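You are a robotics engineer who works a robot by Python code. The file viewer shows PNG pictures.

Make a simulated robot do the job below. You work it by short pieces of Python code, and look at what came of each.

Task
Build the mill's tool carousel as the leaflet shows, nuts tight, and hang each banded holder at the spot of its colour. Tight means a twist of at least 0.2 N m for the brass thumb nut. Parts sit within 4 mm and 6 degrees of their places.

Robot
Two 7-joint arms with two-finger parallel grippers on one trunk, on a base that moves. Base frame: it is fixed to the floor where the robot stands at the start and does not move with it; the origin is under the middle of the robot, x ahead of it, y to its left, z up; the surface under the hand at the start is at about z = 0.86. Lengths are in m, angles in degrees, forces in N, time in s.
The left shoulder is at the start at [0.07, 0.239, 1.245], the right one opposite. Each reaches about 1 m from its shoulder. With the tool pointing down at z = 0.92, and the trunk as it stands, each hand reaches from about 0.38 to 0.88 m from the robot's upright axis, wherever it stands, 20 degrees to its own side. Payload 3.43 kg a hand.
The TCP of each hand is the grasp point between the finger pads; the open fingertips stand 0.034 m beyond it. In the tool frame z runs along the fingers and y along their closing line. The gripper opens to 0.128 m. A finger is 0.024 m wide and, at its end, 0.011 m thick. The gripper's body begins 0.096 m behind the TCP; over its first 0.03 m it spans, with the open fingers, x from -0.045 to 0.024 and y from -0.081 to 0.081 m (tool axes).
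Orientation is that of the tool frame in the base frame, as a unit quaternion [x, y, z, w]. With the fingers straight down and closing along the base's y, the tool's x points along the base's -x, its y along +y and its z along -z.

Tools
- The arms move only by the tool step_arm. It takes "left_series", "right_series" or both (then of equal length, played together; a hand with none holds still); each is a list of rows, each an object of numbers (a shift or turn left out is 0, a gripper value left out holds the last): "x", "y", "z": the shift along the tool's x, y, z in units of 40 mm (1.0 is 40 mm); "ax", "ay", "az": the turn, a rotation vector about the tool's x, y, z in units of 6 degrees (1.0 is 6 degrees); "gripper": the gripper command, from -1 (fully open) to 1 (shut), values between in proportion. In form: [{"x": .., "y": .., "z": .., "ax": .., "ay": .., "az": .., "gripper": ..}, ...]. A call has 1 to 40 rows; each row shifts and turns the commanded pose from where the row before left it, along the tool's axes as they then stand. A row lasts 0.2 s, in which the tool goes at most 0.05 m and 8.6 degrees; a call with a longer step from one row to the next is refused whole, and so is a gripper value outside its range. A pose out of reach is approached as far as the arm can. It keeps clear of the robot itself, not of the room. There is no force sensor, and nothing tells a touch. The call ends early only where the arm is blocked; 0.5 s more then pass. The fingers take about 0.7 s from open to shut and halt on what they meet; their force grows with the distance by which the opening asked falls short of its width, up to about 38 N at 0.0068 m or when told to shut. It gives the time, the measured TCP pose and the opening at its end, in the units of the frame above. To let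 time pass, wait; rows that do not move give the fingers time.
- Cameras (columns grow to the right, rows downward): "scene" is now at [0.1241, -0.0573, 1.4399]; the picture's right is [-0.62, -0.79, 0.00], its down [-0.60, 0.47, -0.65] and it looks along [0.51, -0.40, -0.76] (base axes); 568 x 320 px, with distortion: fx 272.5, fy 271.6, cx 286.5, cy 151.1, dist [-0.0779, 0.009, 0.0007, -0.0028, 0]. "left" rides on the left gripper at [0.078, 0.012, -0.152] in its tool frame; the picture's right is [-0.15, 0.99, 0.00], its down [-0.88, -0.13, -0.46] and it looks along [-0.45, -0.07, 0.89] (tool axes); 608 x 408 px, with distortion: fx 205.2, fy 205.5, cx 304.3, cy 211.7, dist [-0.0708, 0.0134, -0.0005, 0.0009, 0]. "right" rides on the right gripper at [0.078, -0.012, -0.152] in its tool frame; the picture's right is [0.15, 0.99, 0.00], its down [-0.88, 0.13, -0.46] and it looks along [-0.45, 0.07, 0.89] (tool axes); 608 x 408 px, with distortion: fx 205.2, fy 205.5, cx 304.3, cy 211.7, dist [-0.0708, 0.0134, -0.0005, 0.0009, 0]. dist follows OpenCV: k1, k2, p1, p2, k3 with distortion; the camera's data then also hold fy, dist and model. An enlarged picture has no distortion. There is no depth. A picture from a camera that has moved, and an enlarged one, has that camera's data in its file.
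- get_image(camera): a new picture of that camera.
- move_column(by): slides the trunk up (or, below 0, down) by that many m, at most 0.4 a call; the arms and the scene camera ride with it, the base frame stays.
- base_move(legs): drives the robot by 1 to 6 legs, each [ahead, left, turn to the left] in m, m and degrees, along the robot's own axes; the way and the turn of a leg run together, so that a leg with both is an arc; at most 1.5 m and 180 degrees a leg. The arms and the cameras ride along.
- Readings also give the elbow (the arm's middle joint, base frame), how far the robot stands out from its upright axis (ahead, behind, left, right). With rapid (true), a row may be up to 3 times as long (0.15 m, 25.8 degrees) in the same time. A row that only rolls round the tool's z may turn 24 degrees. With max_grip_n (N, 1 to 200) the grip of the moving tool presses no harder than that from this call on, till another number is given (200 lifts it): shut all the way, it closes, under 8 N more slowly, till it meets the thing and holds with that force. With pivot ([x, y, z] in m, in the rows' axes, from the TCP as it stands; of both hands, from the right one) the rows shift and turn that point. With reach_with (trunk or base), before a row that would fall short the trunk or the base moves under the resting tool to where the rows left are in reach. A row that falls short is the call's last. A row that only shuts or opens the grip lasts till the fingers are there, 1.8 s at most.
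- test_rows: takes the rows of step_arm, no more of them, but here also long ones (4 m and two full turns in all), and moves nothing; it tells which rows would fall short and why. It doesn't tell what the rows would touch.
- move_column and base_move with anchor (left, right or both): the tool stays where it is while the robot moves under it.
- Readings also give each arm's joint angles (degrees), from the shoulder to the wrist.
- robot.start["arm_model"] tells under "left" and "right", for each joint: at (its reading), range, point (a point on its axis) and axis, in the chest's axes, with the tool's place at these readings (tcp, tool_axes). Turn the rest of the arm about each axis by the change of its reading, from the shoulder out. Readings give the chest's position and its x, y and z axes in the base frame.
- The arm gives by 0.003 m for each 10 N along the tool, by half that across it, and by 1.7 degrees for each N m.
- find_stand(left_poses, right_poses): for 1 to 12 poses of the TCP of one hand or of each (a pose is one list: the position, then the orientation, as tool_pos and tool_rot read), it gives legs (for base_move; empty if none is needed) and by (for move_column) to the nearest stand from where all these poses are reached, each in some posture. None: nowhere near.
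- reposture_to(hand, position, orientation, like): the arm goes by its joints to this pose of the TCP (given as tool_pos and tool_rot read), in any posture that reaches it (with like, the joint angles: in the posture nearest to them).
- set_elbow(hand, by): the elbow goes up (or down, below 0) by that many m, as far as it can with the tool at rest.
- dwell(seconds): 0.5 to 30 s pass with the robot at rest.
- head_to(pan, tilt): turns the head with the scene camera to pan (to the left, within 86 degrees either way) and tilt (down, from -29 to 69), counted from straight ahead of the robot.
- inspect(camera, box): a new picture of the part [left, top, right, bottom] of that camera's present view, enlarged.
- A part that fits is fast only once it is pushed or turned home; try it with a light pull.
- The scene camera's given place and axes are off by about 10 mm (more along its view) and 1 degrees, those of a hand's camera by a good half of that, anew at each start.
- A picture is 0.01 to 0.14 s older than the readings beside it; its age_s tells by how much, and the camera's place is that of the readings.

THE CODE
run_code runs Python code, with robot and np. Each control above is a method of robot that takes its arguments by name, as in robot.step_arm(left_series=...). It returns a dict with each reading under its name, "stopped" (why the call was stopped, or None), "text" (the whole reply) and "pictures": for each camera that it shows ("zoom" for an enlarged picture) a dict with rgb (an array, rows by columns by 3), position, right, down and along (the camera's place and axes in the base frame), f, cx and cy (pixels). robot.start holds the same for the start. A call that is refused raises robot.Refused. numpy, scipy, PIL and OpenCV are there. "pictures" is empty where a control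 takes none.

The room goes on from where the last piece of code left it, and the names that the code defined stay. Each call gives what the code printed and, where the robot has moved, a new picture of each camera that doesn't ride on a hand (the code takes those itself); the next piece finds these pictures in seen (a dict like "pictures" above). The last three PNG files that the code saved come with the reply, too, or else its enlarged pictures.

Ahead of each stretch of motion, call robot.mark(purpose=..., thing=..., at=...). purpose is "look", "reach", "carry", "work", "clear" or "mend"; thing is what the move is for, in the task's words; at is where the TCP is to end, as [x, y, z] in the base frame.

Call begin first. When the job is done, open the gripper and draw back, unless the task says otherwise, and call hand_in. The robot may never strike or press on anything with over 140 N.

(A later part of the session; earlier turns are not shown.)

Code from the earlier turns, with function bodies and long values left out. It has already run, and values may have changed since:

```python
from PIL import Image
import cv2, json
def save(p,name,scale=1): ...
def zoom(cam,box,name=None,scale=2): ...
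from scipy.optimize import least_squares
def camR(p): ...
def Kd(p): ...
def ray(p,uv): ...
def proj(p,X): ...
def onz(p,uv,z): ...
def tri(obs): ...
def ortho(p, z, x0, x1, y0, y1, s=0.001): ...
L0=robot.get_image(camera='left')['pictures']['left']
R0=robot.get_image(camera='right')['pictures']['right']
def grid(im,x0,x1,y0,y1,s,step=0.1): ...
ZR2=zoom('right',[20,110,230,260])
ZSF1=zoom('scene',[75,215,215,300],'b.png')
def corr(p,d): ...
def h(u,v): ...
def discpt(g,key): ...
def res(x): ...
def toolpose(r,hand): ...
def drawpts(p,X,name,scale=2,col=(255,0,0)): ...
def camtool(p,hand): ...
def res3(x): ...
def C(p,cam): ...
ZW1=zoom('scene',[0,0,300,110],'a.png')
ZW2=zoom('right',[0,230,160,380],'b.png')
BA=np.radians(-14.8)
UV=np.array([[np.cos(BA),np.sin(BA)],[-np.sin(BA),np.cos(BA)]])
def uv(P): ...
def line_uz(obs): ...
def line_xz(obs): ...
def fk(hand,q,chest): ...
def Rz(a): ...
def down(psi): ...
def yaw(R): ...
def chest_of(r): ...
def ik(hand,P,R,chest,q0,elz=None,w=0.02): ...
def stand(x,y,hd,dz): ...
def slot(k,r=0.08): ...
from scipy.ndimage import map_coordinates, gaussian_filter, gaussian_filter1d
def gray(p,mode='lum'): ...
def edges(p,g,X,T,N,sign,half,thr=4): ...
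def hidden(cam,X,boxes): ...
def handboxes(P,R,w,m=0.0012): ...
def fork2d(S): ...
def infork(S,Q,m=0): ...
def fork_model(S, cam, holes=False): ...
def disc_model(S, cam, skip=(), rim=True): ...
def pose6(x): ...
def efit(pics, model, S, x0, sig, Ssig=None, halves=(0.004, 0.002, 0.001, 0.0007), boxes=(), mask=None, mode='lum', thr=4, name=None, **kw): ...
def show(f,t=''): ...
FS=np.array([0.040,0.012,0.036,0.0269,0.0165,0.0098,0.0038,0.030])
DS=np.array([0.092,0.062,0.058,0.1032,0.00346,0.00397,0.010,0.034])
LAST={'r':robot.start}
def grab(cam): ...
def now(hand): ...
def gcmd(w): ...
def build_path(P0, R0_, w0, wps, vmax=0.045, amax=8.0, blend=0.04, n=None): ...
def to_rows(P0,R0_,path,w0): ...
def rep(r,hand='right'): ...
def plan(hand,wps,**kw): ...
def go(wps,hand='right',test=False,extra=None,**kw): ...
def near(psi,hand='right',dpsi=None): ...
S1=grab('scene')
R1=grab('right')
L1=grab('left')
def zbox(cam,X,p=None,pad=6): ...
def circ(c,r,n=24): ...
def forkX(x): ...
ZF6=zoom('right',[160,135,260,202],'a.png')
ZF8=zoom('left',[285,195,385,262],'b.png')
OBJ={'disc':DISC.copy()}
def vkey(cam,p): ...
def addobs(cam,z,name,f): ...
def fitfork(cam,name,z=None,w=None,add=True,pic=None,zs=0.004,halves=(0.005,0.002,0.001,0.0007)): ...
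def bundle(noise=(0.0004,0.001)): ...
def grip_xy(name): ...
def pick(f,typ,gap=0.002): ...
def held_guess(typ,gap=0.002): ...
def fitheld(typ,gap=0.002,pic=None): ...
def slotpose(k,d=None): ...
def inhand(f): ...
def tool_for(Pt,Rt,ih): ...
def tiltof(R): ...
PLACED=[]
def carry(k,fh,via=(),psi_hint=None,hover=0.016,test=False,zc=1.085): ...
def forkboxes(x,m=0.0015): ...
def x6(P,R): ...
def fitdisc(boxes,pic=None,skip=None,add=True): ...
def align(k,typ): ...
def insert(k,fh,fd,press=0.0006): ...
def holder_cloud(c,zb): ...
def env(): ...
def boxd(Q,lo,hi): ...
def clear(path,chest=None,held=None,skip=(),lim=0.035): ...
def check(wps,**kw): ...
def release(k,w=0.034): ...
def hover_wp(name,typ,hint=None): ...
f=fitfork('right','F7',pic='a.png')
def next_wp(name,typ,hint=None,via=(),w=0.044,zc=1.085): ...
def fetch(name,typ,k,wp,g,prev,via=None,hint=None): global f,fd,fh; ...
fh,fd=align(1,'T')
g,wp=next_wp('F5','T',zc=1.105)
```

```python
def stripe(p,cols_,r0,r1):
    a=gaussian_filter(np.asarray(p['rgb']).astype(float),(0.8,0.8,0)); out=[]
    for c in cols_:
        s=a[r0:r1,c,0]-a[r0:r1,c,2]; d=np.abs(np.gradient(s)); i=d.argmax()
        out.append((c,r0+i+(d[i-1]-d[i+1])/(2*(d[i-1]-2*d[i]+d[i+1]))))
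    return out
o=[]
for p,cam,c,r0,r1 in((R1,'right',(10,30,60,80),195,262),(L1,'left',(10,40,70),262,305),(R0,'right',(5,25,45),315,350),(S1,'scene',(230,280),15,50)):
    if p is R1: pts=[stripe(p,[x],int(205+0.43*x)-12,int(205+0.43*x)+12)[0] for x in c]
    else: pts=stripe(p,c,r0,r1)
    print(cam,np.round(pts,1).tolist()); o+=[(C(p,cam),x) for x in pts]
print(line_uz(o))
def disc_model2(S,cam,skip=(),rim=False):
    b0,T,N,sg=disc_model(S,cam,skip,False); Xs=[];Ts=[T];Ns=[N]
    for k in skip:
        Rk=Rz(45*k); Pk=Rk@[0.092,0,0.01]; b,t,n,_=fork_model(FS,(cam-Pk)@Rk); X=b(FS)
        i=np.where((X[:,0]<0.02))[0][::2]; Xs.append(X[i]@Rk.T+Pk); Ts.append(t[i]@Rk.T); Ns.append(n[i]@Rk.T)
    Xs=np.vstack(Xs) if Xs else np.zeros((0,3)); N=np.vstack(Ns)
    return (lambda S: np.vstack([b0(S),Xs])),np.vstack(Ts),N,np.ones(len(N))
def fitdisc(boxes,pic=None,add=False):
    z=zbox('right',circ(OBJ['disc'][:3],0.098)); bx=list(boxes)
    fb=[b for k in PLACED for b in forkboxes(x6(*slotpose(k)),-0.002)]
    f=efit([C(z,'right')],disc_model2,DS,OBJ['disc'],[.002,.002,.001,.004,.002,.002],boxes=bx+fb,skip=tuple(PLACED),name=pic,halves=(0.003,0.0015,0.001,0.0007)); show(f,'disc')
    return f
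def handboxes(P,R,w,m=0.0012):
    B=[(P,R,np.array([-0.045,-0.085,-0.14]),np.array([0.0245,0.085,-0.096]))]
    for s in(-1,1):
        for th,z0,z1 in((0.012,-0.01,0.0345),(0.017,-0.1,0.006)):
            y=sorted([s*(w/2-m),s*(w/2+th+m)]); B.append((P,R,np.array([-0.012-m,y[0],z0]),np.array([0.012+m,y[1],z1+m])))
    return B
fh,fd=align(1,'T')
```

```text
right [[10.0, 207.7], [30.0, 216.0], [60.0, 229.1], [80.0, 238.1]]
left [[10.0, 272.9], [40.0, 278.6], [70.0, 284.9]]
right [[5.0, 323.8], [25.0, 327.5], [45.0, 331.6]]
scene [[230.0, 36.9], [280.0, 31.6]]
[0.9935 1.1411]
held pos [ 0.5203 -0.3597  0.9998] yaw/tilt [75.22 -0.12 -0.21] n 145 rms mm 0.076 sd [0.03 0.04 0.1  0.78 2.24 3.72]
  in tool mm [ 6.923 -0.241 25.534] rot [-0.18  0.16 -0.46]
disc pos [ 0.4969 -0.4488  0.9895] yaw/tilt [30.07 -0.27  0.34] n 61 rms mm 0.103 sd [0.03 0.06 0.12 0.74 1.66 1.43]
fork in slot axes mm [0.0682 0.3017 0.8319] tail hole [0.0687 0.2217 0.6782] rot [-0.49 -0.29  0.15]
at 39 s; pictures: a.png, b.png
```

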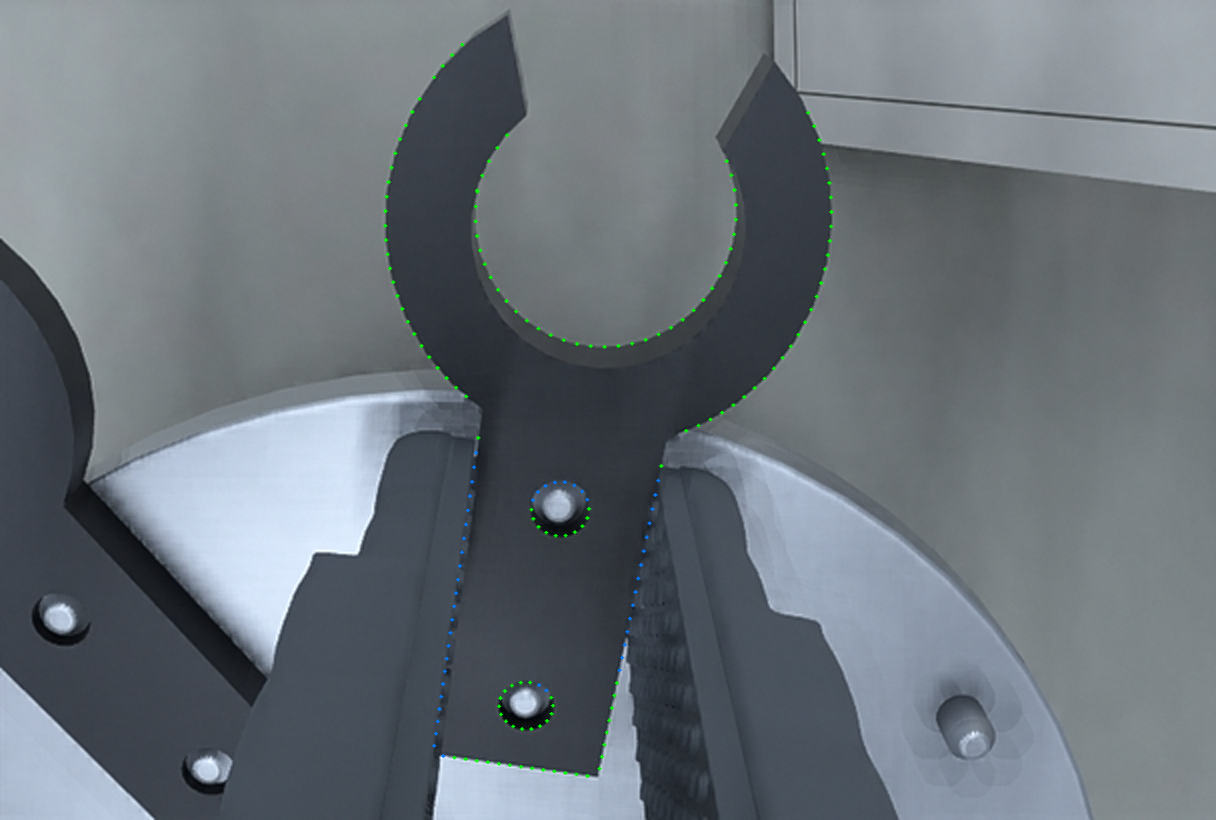

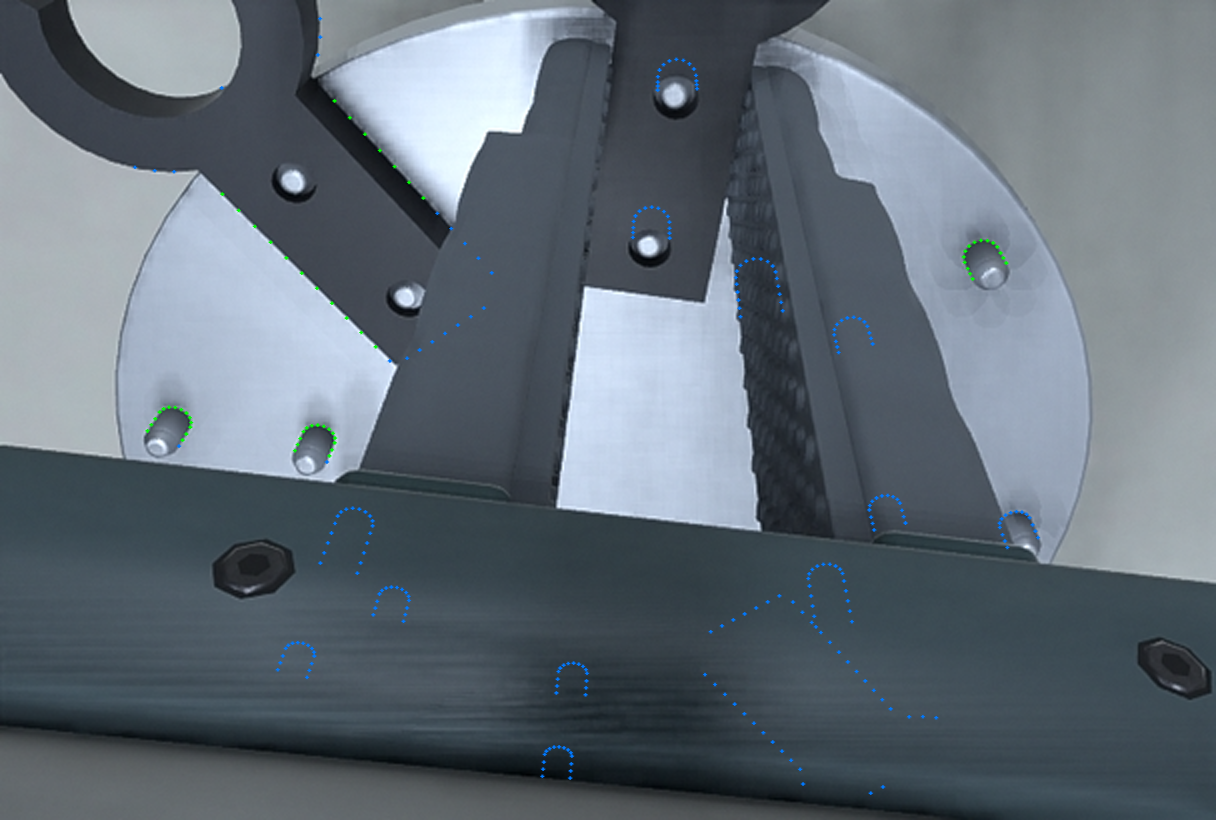

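```python
print(uv(onz(C(ZSF1,'scene'),[h(5,340),h(155,292)],0)))
print(uv(onz(C(R1,'right'),[h(268,156),h(305,176)],0)))
print(uv(onz(C(ZR2,'right'),[h(90,10),h(190,40)],0)), uv(onz(C(R0,'right'),[h(62,190),h(98,205)],0)))
# free fit of the stripe line: angle, u, z
def fs(x):
    n=np.array([np.cos(x[0]),np.sin(x[0])]); r=[]
    for p,px in o2:
        v=ray(p,px)[0]; t=(x[1]-p['position'][:2]@n)/(v[:2]@n); r.append((p['position'][2]+t*v[2]-x[2])/t*p['f'])
    return r
o2=o+[(C(ZW1,'scene'),h(5,228)),(C(ZW1,'scene'),h(1130,70)),(C(ZW2,'right'),h(2,502)),(C(ZW2,'right'),h(362,575))]
s=least_squares(fs,[BA,1.0,1.14]); print(np.degrees(s.x[0]),s.x[1:],s.fun.round(1))
print('back edge',uv(onz(C(ZF6,'right'),[h(0,540),h(388,740)],0.86)),uv(onz(C(ZF8,'left'),[h(0,502),h(1215,800)],0.86)))
Image.fromarray(cv2.resize((np.clip(np.asarray(R1['rgb'])[40:180,90:190]*2.0,0,255)).astype(np.uint8),None,fx=6,fy=6,interpolation=cv2.INTER_CUBIC)).save('a.png')
```

```text
[[0.9975 0.8746]
 [0.9935 0.7734]]
[[ 0.998  -1.5463]
 [ 0.9906 -1.4269]]
[[ 1.1077 -1.956 ]
 [ 1.0977 -1.854 ]] [[ 1.0046 -1.9518]
 [ 1.0069 -1.8532]]
-14.745511199544925 [0.9925 1.1413] [-0.   0.   0.   0.  -0.1 -0.1 -0.2 -0.1 -0.1 -0.1  0.3  0.3  0.  -0.4 -0.1  0.4]
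back edge [[ 0.9806 -0.8234]
 [ 0.9806 -0.7216]] [[ 0.9795 -0.0623]
 [ 0.9793  0.2754]]
at 39 s; pictures: a.png
```

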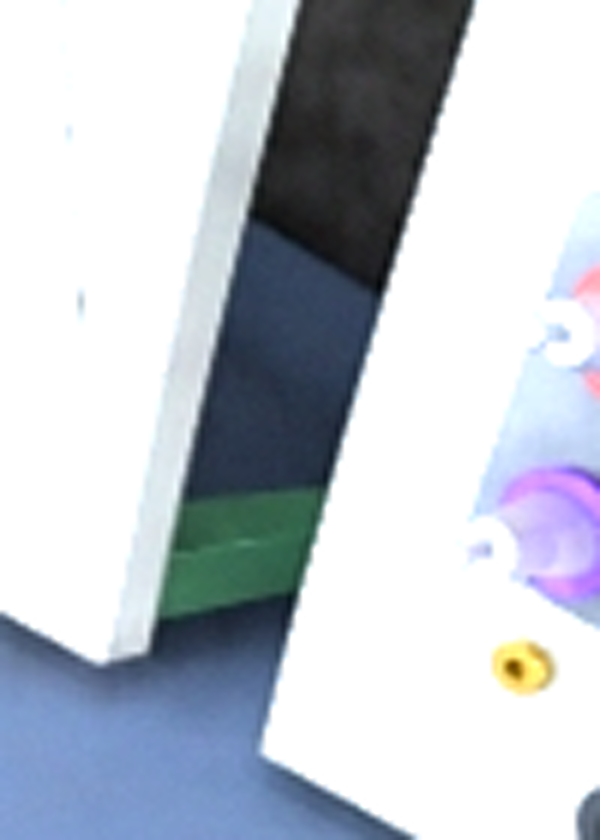

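```python
def drawbox(im,p,P,R,lo,hi,col,scale=2):
    c=np.array([[x,y,z] for x in(lo[0],hi[0]) for y in(lo[1],hi[1]) for z in(lo[2],hi[2])]); u=(proj(p,c@R.T+P)+0.5)*scale
    for i in range(8):
        for b in(1,2,4):
            if not i&b: cv2.line(im,tuple(u[i].astype(int)),tuple(u[i|b].astype(int)),col,1,cv2.LINE_AA)
def bodypic(z,P,R,name):
    im=cv2.resize(np.asarray(z['rgb']),None,fx=2,fy=2,interpolation=cv2.INTER_CUBIC)
    drawbox(im,z,P,R,[-.045,-.081,-.16],[.03,.081,-.122],(255,0,0)); drawbox(im,z,P,R,[.055,-.032*(1 if name!='a.png' else -1),-.21],[.115,.008*(1 if name!='a.png' else -1),-.135],(0,255,0)); Image.fromarray(im).save(name)
bodypic(C(ZW1,'scene'),*camtool(L0,'left'),'a.png')
z=zoom('scene',[125,50,285,200]); bodypic(C(z,'scene'),*now('right'),'b.png')
```

```text
at 39 s; pictures: a.png, b.png
```

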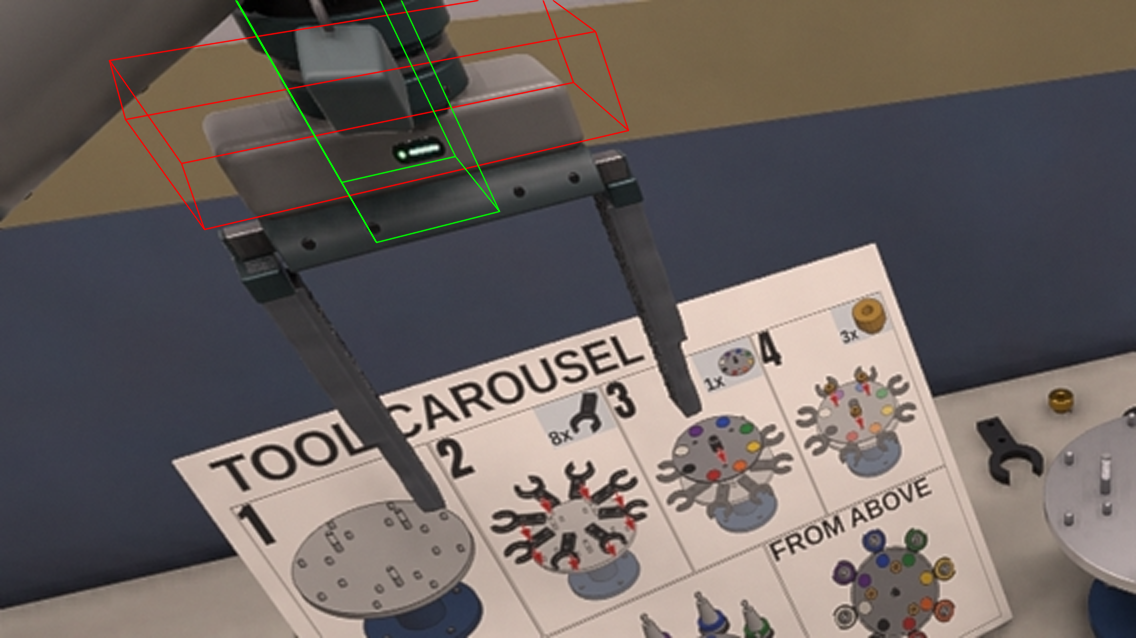

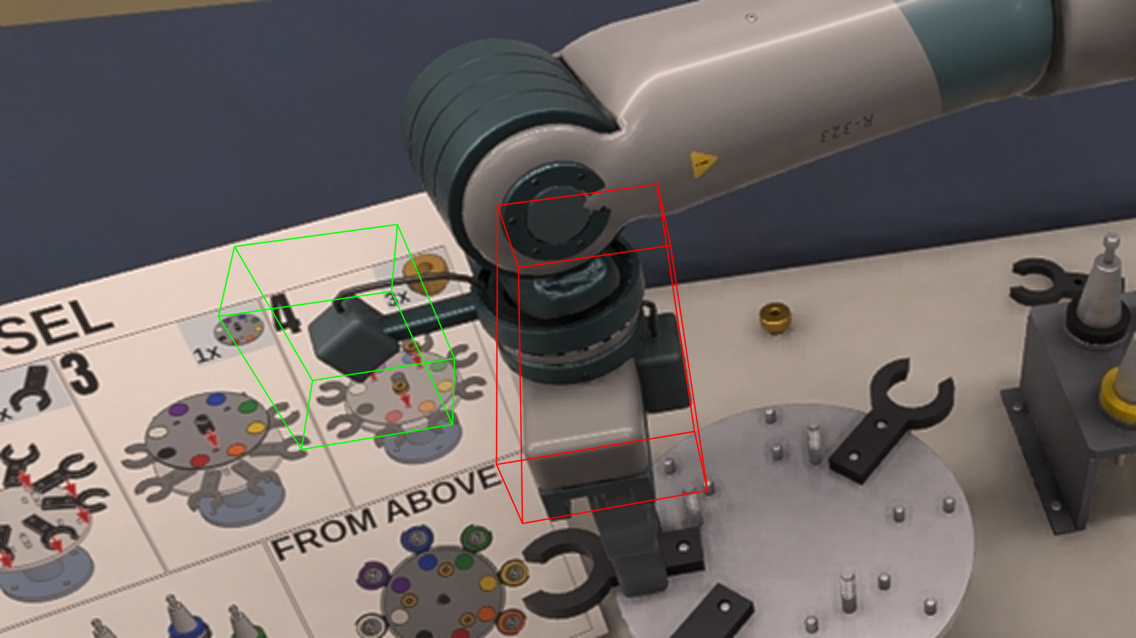

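```python
import inspect as _i
_env=env
def env():
    E=_env(); v,z=np.meshgrid(np.linspace(-1,0.3,130),np.linspace(0.86,1.45,40)); E['wall']=np.c_[np.c_[np.full(v.size,0.992),v.ravel()]@UV,z.ravel()]; return E
def clear(path,chest=None,held=None,skip=(),lim=0.03):
    chest=chest or chest_of(LAST['r']); sh=chest[0]+chest[1]@[0.0653,-0.2367,0.001]; E=env(); best={}
    path=np.array([a+(b-a)*t for a,b in zip(path[:-1],path[1:]) for t in(0,0.33,0.67)]+[path[-1]]); dd=[]
    for k in path:
        P=k[:3]; R=down(k[3]); w=max(k[7],0.02)/2; W=P+[0,0,0.236]; D=np.linalg.norm(W-sh); dd.append(D)
        a=(W-sh)/D; s=np.cross(a,[0,0,1]); s/=np.linalg.norm(s); l=np.clip((D*D+0.432**2-0.335**2)/(2*D),0,0.432); el=sh+a*l+s*np.sqrt(0.432**2-l*l)
        for n,X in E.items():
            if n in skip: continue
            Q=(X-P)@R; Qa=np.c_[Q[:,0],np.abs(Q[:,1]),Q[:,2]]
            tt=np.clip((X-W)@(el-W)/0.335**2,0,1)
            parts={'finger':np.minimum(boxd(Qa,[-.012,w,-.01],[.012,w+.011,.034]),boxd(Qa,[-.012,w,-.1],[.012,w+.017,.004])),'body':np.minimum(boxd(Q,[-.026,-.071,-.155],[.026,.071,-.096]),boxd(Q,[-.047,-.02,-.16],[-.02,.02,-.115])),'cam':boxd(Q,[.03,-.029,-.19],[.103,.005,-.142]),
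              'wrist':np.hypot(np.maximum(0,np.hypot(Q[:,0],Q[:,1])-0.057),np.maximum(0,np.maximum(Q[:,2]+0.18,-0.29-Q[:,2]))),'forearm':np.linalg.norm(X-W-tt[:,None]*(el-W),axis=1)-0.052}
            if held is not None: parts['held']=boxd(Q,*held)
            for pn,dv in parts.items():
                m=dv.min()
                if m<best.get((pn,n),(lim,))[0]: best[(pn,n)]=(m,P.round(3))
    print('shoulder-wrist %.3f..%.3f'%(min(dd),max(dd)),{k:(round(v[0]*1e3),tuple(map(float,v[1]))) for k,v in sorted(best.items(),key=lambda a:a[1][0])})
clear(plan('right',wp)[1])
def up_via(z=1.105,b=0.04): P,R=now('right'); return [dict(p=[P[0],P[1],z],v=0.04,b=b)]
fetch('F5','T',0,wp,g,1,via=up_via)
```

```text
shoulder-wrist 0.418..0.665 {('finger', 'disc'): (13, (0.519, -0.367, 1.037)), ('finger', 'studs'): (15, (0.519, -0.367, 1.037)), ('body', 'wall'): (23, (0.711, -0.809, 1.042)), ('finger', 'forks'): (24, (0.519, -0.367, 1.037))}
width 0.0337
t 44.0 stop None right [ 0.7113 -0.8084  0.9438] psi -125.90 tilt [0.13 0.09] read [0.7098, -0.8069, 0.9452] w 0.0437 q [71.5, 66.5, -85.5, 72.2, -93.1, 75.8, -38.4] elb [0.3849, -0.865, 1.2647]
right F5 pos [ 0.7148 -0.803   0.8698] yaw/tilt [54.24 -0.01  0.02] n 158 rms mm 0.054 sd [0.03 0.04 0.13 0.58 1.72 1.69]
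t 46.0 stop None right [ 0.7103 -0.8091  0.8951] psi -125.92 tilt [-0.29  0.07] read [0.7095, -0.8077, 0.8986] w 0.0227 q [67.1, 64.4, -85.9, 69.1, -93.6, 70.6, -39.2] elb [0.3917, -0.8563, 1.243]
aim [ 0.7107 -0.8087] 0.8957925668591068 -125.75523825146225
held pos [ 0.7138 -0.804   0.8697] yaw/tilt [54.23 -0.08  0.11] n 132 rms mm 0.057 sd [0.03 0.04 0.1  0.78 3.38 3.54]
  in tool mm [ 6.1401 -0.2408 25.3959] rot [0.33 0.2  0.15]
t 50.8 stop None right [ 0.5719 -0.4053  1.0431] psi -149.60 tilt [0.02 0.16] read [0.5725, -0.405, 1.0438] w 0.0227 q [80.9, 43.9, -85.8, 118.2, -97.0, 91.1, 53.6] elb [0.5006, -0.7376, 1.2787]
held pos [ 0.5772 -0.4019  1.0176] yaw/tilt [30.55  0.18  0.18] n 135 rms mm 0.079 sd [0.04 0.03 0.1  0.74 3.63 2.39]
  in tool mm [ 6.1775 -0.2698 25.4803] rot [0.23 0.22 0.14]
disc pos [ 0.4982 -0.4482  0.9896] yaw/tilt [30.13 -0.05 -0.11] n 48 rms mm 0.082 sd [0.07 0.14 0.19 1.22 1.68 1.44]
fork in slot axes mm [-0.4383  0.3871 17.9173] tail hole [-0.4374  0.1695 17.9856] rot [0.34 0.13 0.42]
at 51 s; pictures: scene, a.png, b.png
```

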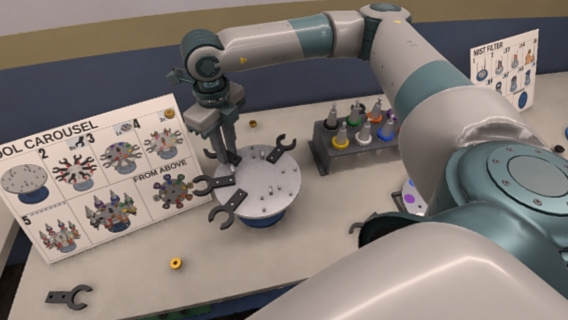

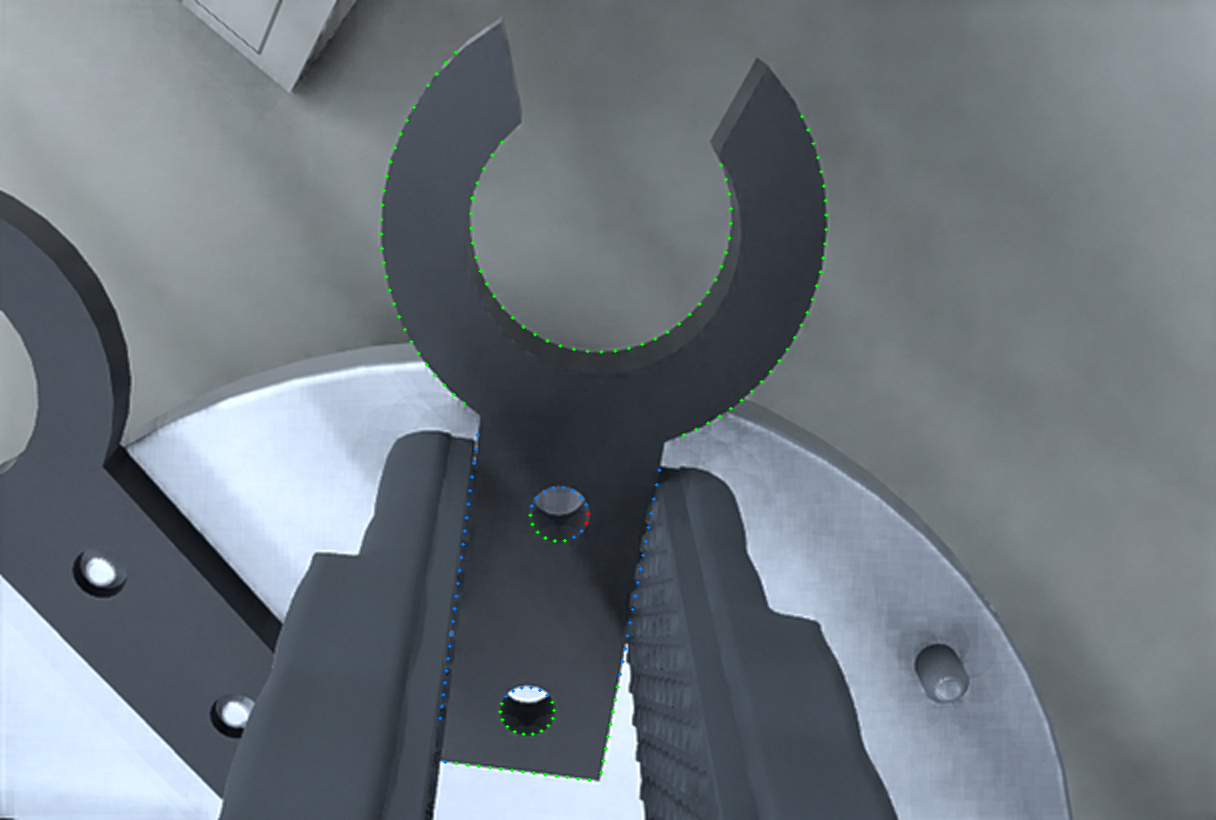

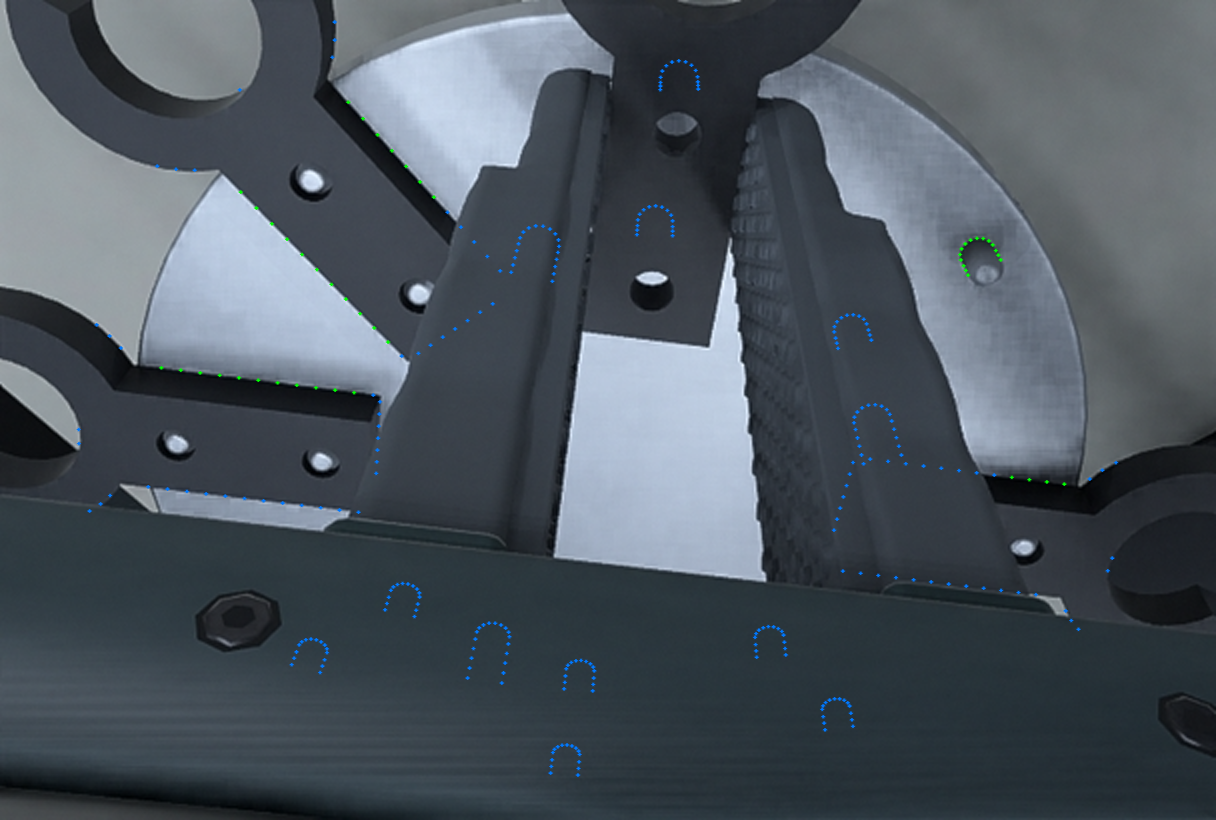

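```python
r=insert(0,fh,fd); fh,fd=align(0,'T')
g,wp=next_wp('F6','T',zc=1.115); wp[-2]['b']=0.035; check(wp)
clear(np.array([np.r_[g,z,wp[-2]['psi'],0,0,0,0.044] for z in(0.945,0.896)]))
```

```text
t 52.4 stop None right [ 0.572  -0.4045  1.0243] psi -150.02 tilt [-0.4   0.17] read [0.5736, -0.4046, 1.0249] w 0.0227 q [79.2, 43.7, -86.6, 117.8, -99.3, 90.2, 53.9] elb [0.5013, -0.7378, 1.2677]
held pos [ 0.5774 -0.4013  0.9988] yaw/tilt [30.12 -0.14 -0.05] n 135 rms mm 0.071 sd [0.04 0.04 0.1  0.78 3.65 2.38]
  in tool mm [ 6.1663 -0.2716 25.4654] rot [0.26 0.19 0.14]
disc pos [ 0.4977 -0.4471  0.9888] yaw/tilt [30.17 -0.06 -0.04] n 47 rms mm 0.092 sd [0.08 0.14 0.19 1.28 1.68 1.39]
fork in slot axes mm [-0.1205 -0.5071  0.0216] tail hole [-0.1205 -0.4836  0.0364] rot [-0.07  0.03 -0.04]
shoulder-wrist 0.457..0.681 {('finger', 'disc'): (12, (0.572, -0.405, 1.036)), ('finger', 'studs'): (16, (0.572, -0.405, 1.036)), ('cam', 'wall'): (18, (0.657, -0.925, 1.04)), ('finger', 'forks'): (25, (0.572, -0.405, 1.036))}
20 rows: every row is in reach
shoulder-wrist 0.681..0.693 {('cam', 'wall'): (18, (0.657, -0.925, 0.945))}
at 52 s; pictures: scene, a.png, b.png
```

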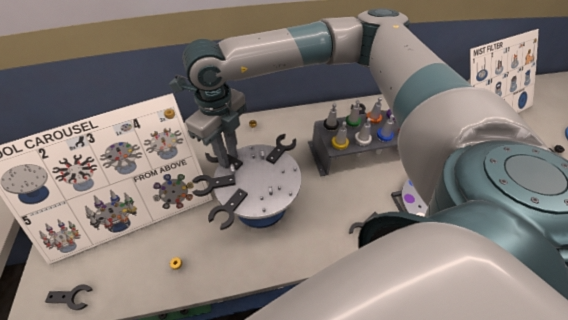

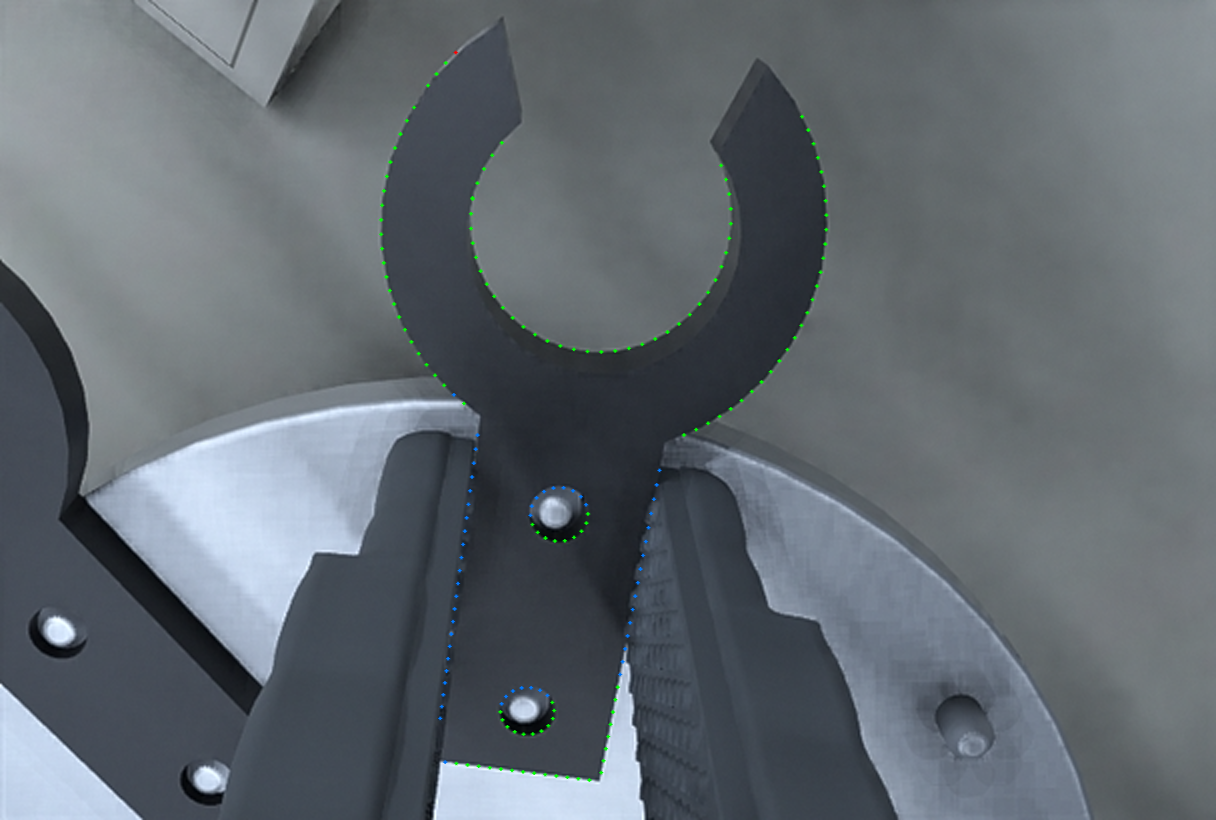

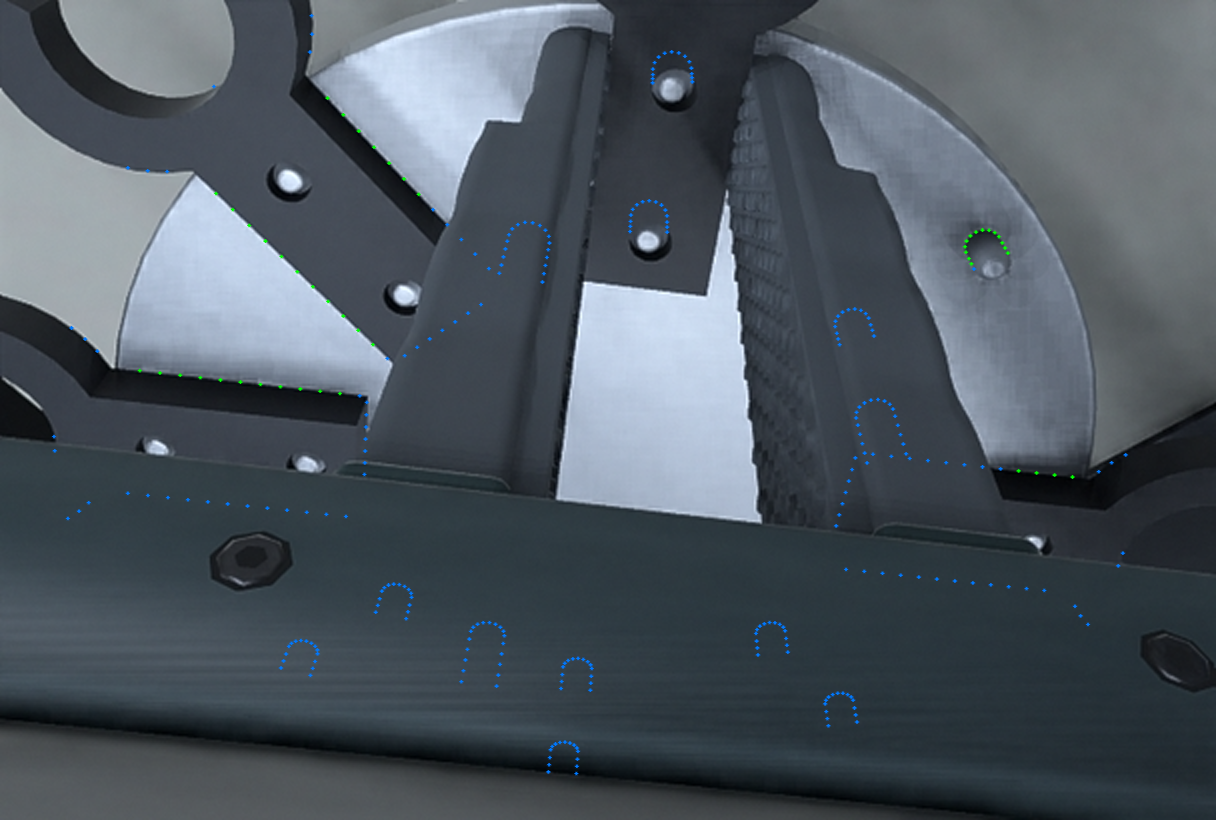

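```python
STORE={}
wp[-2]['p']=[g[0]-0.012,g[1]+0.003,1.11]
release(0); robot.mark(purpose='reach',thing='fork',at=[*g,0.896]); r=go(wp); assert not r['stopped']
STORE['F6view']=grab('right'); save(STORE['F6view'],'c.png',2)
STORE['nut3_a']=zbox('right',circ([0.628,-0.991,0.87],0.02))
f=fitfork('right','F6'); assert f['n']>100 and f['rms']<0.00015
r=pick(f,'T'); assert not r['stopped']; fh=fitheld('T'); assert 0.021<r['right_gripper_width']<0.025 and fh['n']>60
r=carry(7,fh,up_via(1.12,0.035)+[dict(p=[0.63,-0.66,1.105],b=0.08)]); fh,fd=align(7,'T')
```

```text
width 0.0341
t 58.3 stop None right [ 0.6552 -0.9238  0.9413] psi 166.79 tilt [0.01 0.11] read [0.6556, -0.9235, 0.9417] w 0.0427 q [71.2, 75.5, -89.0, 67.9, -87.9, 72.2, 15.2] elb [0.33, -0.901, 1.2795]
right F6 pos [ 0.6614 -0.9265  0.8701] yaw/tilt [-13.02   0.02   0.06] n 174 rms mm 0.059 sd [0.04 0.02 0.12 0.51 1.67 1.53]
t 60.1 stop None right [ 0.6556 -0.9249  0.8979] psi 166.83 tilt [0.03 0.04] read [0.6558, -0.9246, 0.8966] w 0.0229 q [66.6, 73.1, -89.5, 64.2, -86.4, 67.2, 13.5] elb [0.3396, -0.8902, 1.261]
aim [ 0.6546 -0.9249] 0.8961447585311105 166.97831034971202
held pos [ 0.6627 -0.9262  0.8712] yaw/tilt [347.03   0.03   0.18] n 130 rms mm 0.070 sd [0.05 0.03 0.1  0.79 4.14 2.31]
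  in tool mm [ 7.2328 -0.2813 26.7489] rot [-0.04  0.22  0.2 ]
t 65.1 stop None right [ 0.5779 -0.4707  1.0423] psi 165.19 tilt [ 0.24 -0.33] read [0.578, -0.4719, 1.0438] w 0.0229 q [81.7, 52.8, -86.1, 119.1, -95.4, 89.7, 90.9] elb [0.4625, -0.7924, 1.2852]
held pos [ 0.5848 -0.4722  1.0155] yaw/tilt [345.36   0.31   0.45] n 140 rms mm 0.082 sd [0.04 0.03 0.1  0.78 3.74 2.26]
  in tool mm [ 7.2392 -0.2836 26.7795] rot [-0.06  0.18  0.17]
disc pos [ 0.4978 -0.4478  0.9897] yaw/tilt [29.93  0.13  0.15] n 69 rms mm 0.108 sd [0.1  0.04 0.13 0.7  1.25 1.53]
fork in slot axes mm [-1.7196 -0.8818 16.0775] tail hole [-1.7183 -1.1077 16.2522] rot [0.09 0.33 0.43]
at 65 s; pictures: scene, c.png, a.png, b.png
```

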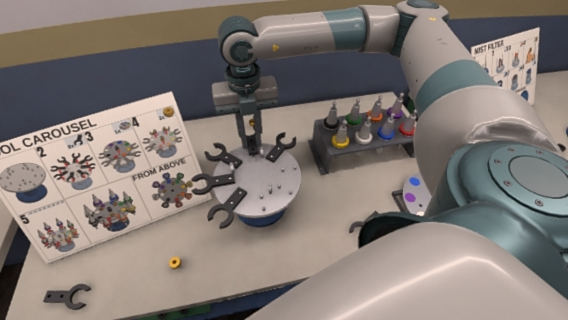

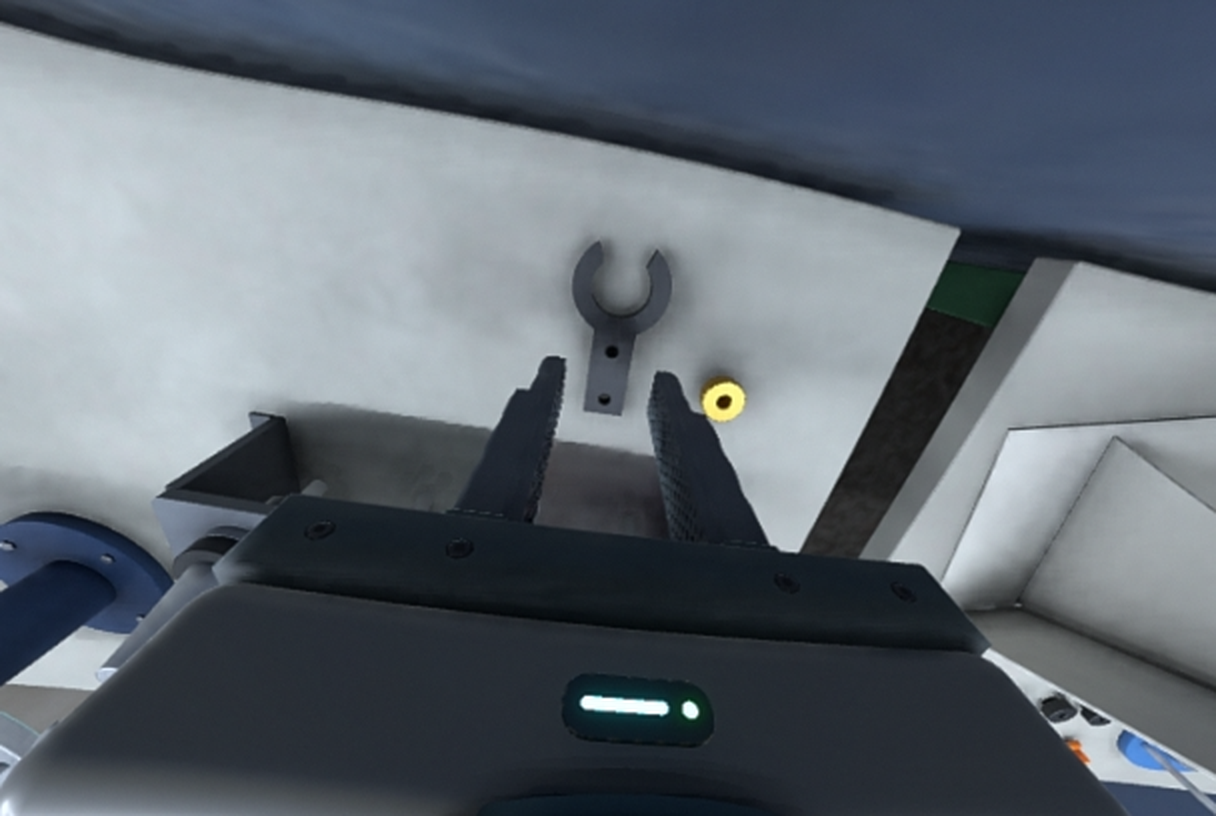

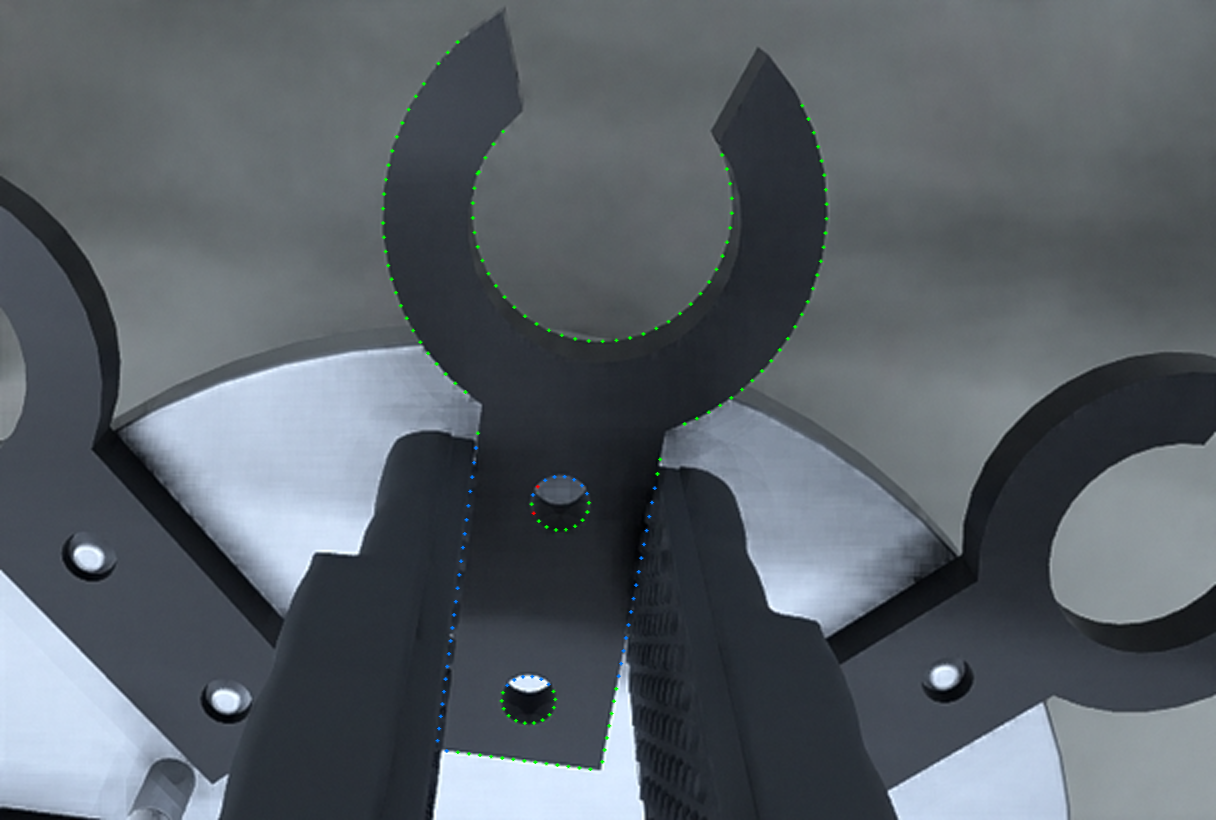

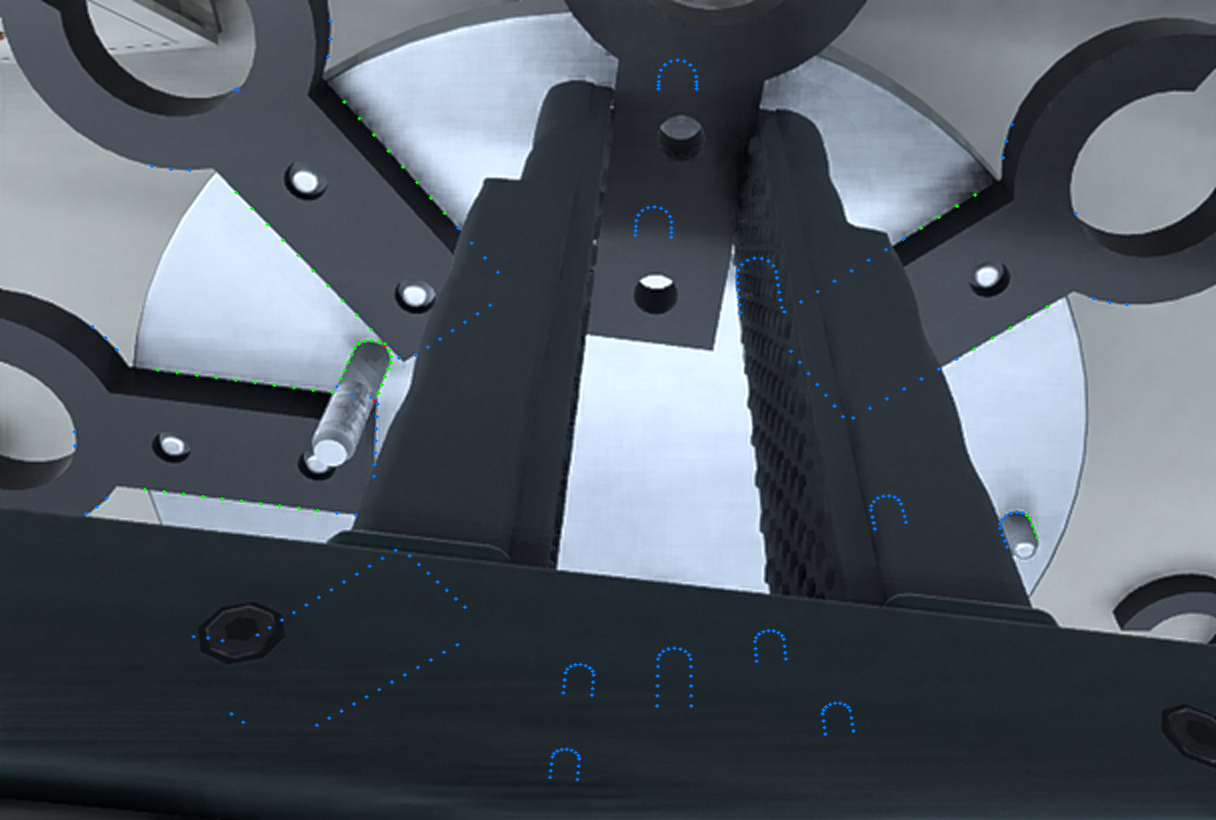

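```python
fd['x'][3]=np.radians(30.1)
r=insert(7,fh,fd); fh,fd=align(7,'T')
g,wp=next_wp('F1','R',hint=80); P,R=now('right')
wp=[wp[0],dict(p=[0.49,-0.28,1.085],psi=wp[-2]['psi']-50,b=0.1,tilt=[0,0,0]),dict(p=[g[0],g[1]-0.01,1.02],psi=wp[-2]['psi'],w=0.044,b=0.08),wp[-1]]
check(wp)
```

```text
t 66.6 stop None right [ 0.5809 -0.4697  1.0259] psi 165.22 tilt [ 0.13 -0.06] read [0.5798, -0.4688, 1.0275] w 0.0229 q [80.2, 52.4, -86.8, 118.7, -97.5, 88.8, 90.9] elb [0.466, -0.7909, 1.2758]
held pos [ 0.5879 -0.4711  0.9991] yaw/tilt [345.38   0.07   0.22] n 142 rms mm 0.063 sd [0.04 0.03 0.1  0.81 3.74 2.23]
  in tool mm [ 7.247  -0.2958 26.7752] rot [-0.11  0.17  0.16]
disc pos [ 0.4989 -0.4473  0.9891] yaw/tilt [30.01  0.19  0.21] n 50 rms mm 0.084 sd [0.12 0.05 0.17 0.8  1.42 1.6 ]
fork in slot axes mm [0.0873 0.0352 0.3428] tail hole [ 0.0879 -0.1557  0.3309] rot [-0.12 -0.02  0.36]
shoulder-wrist 0.430..0.688 {('finger', 'disc'): (14, (0.581, -0.47, 1.038)), ('finger', 'studs'): (16, (0.581, -0.47, 1.053)), ('finger', 'forks'): (25, (0.581, -0.47, 1.038))}
17 rows: every row is in reach
at 67 s; pictures: scene, a.png, b.png
```

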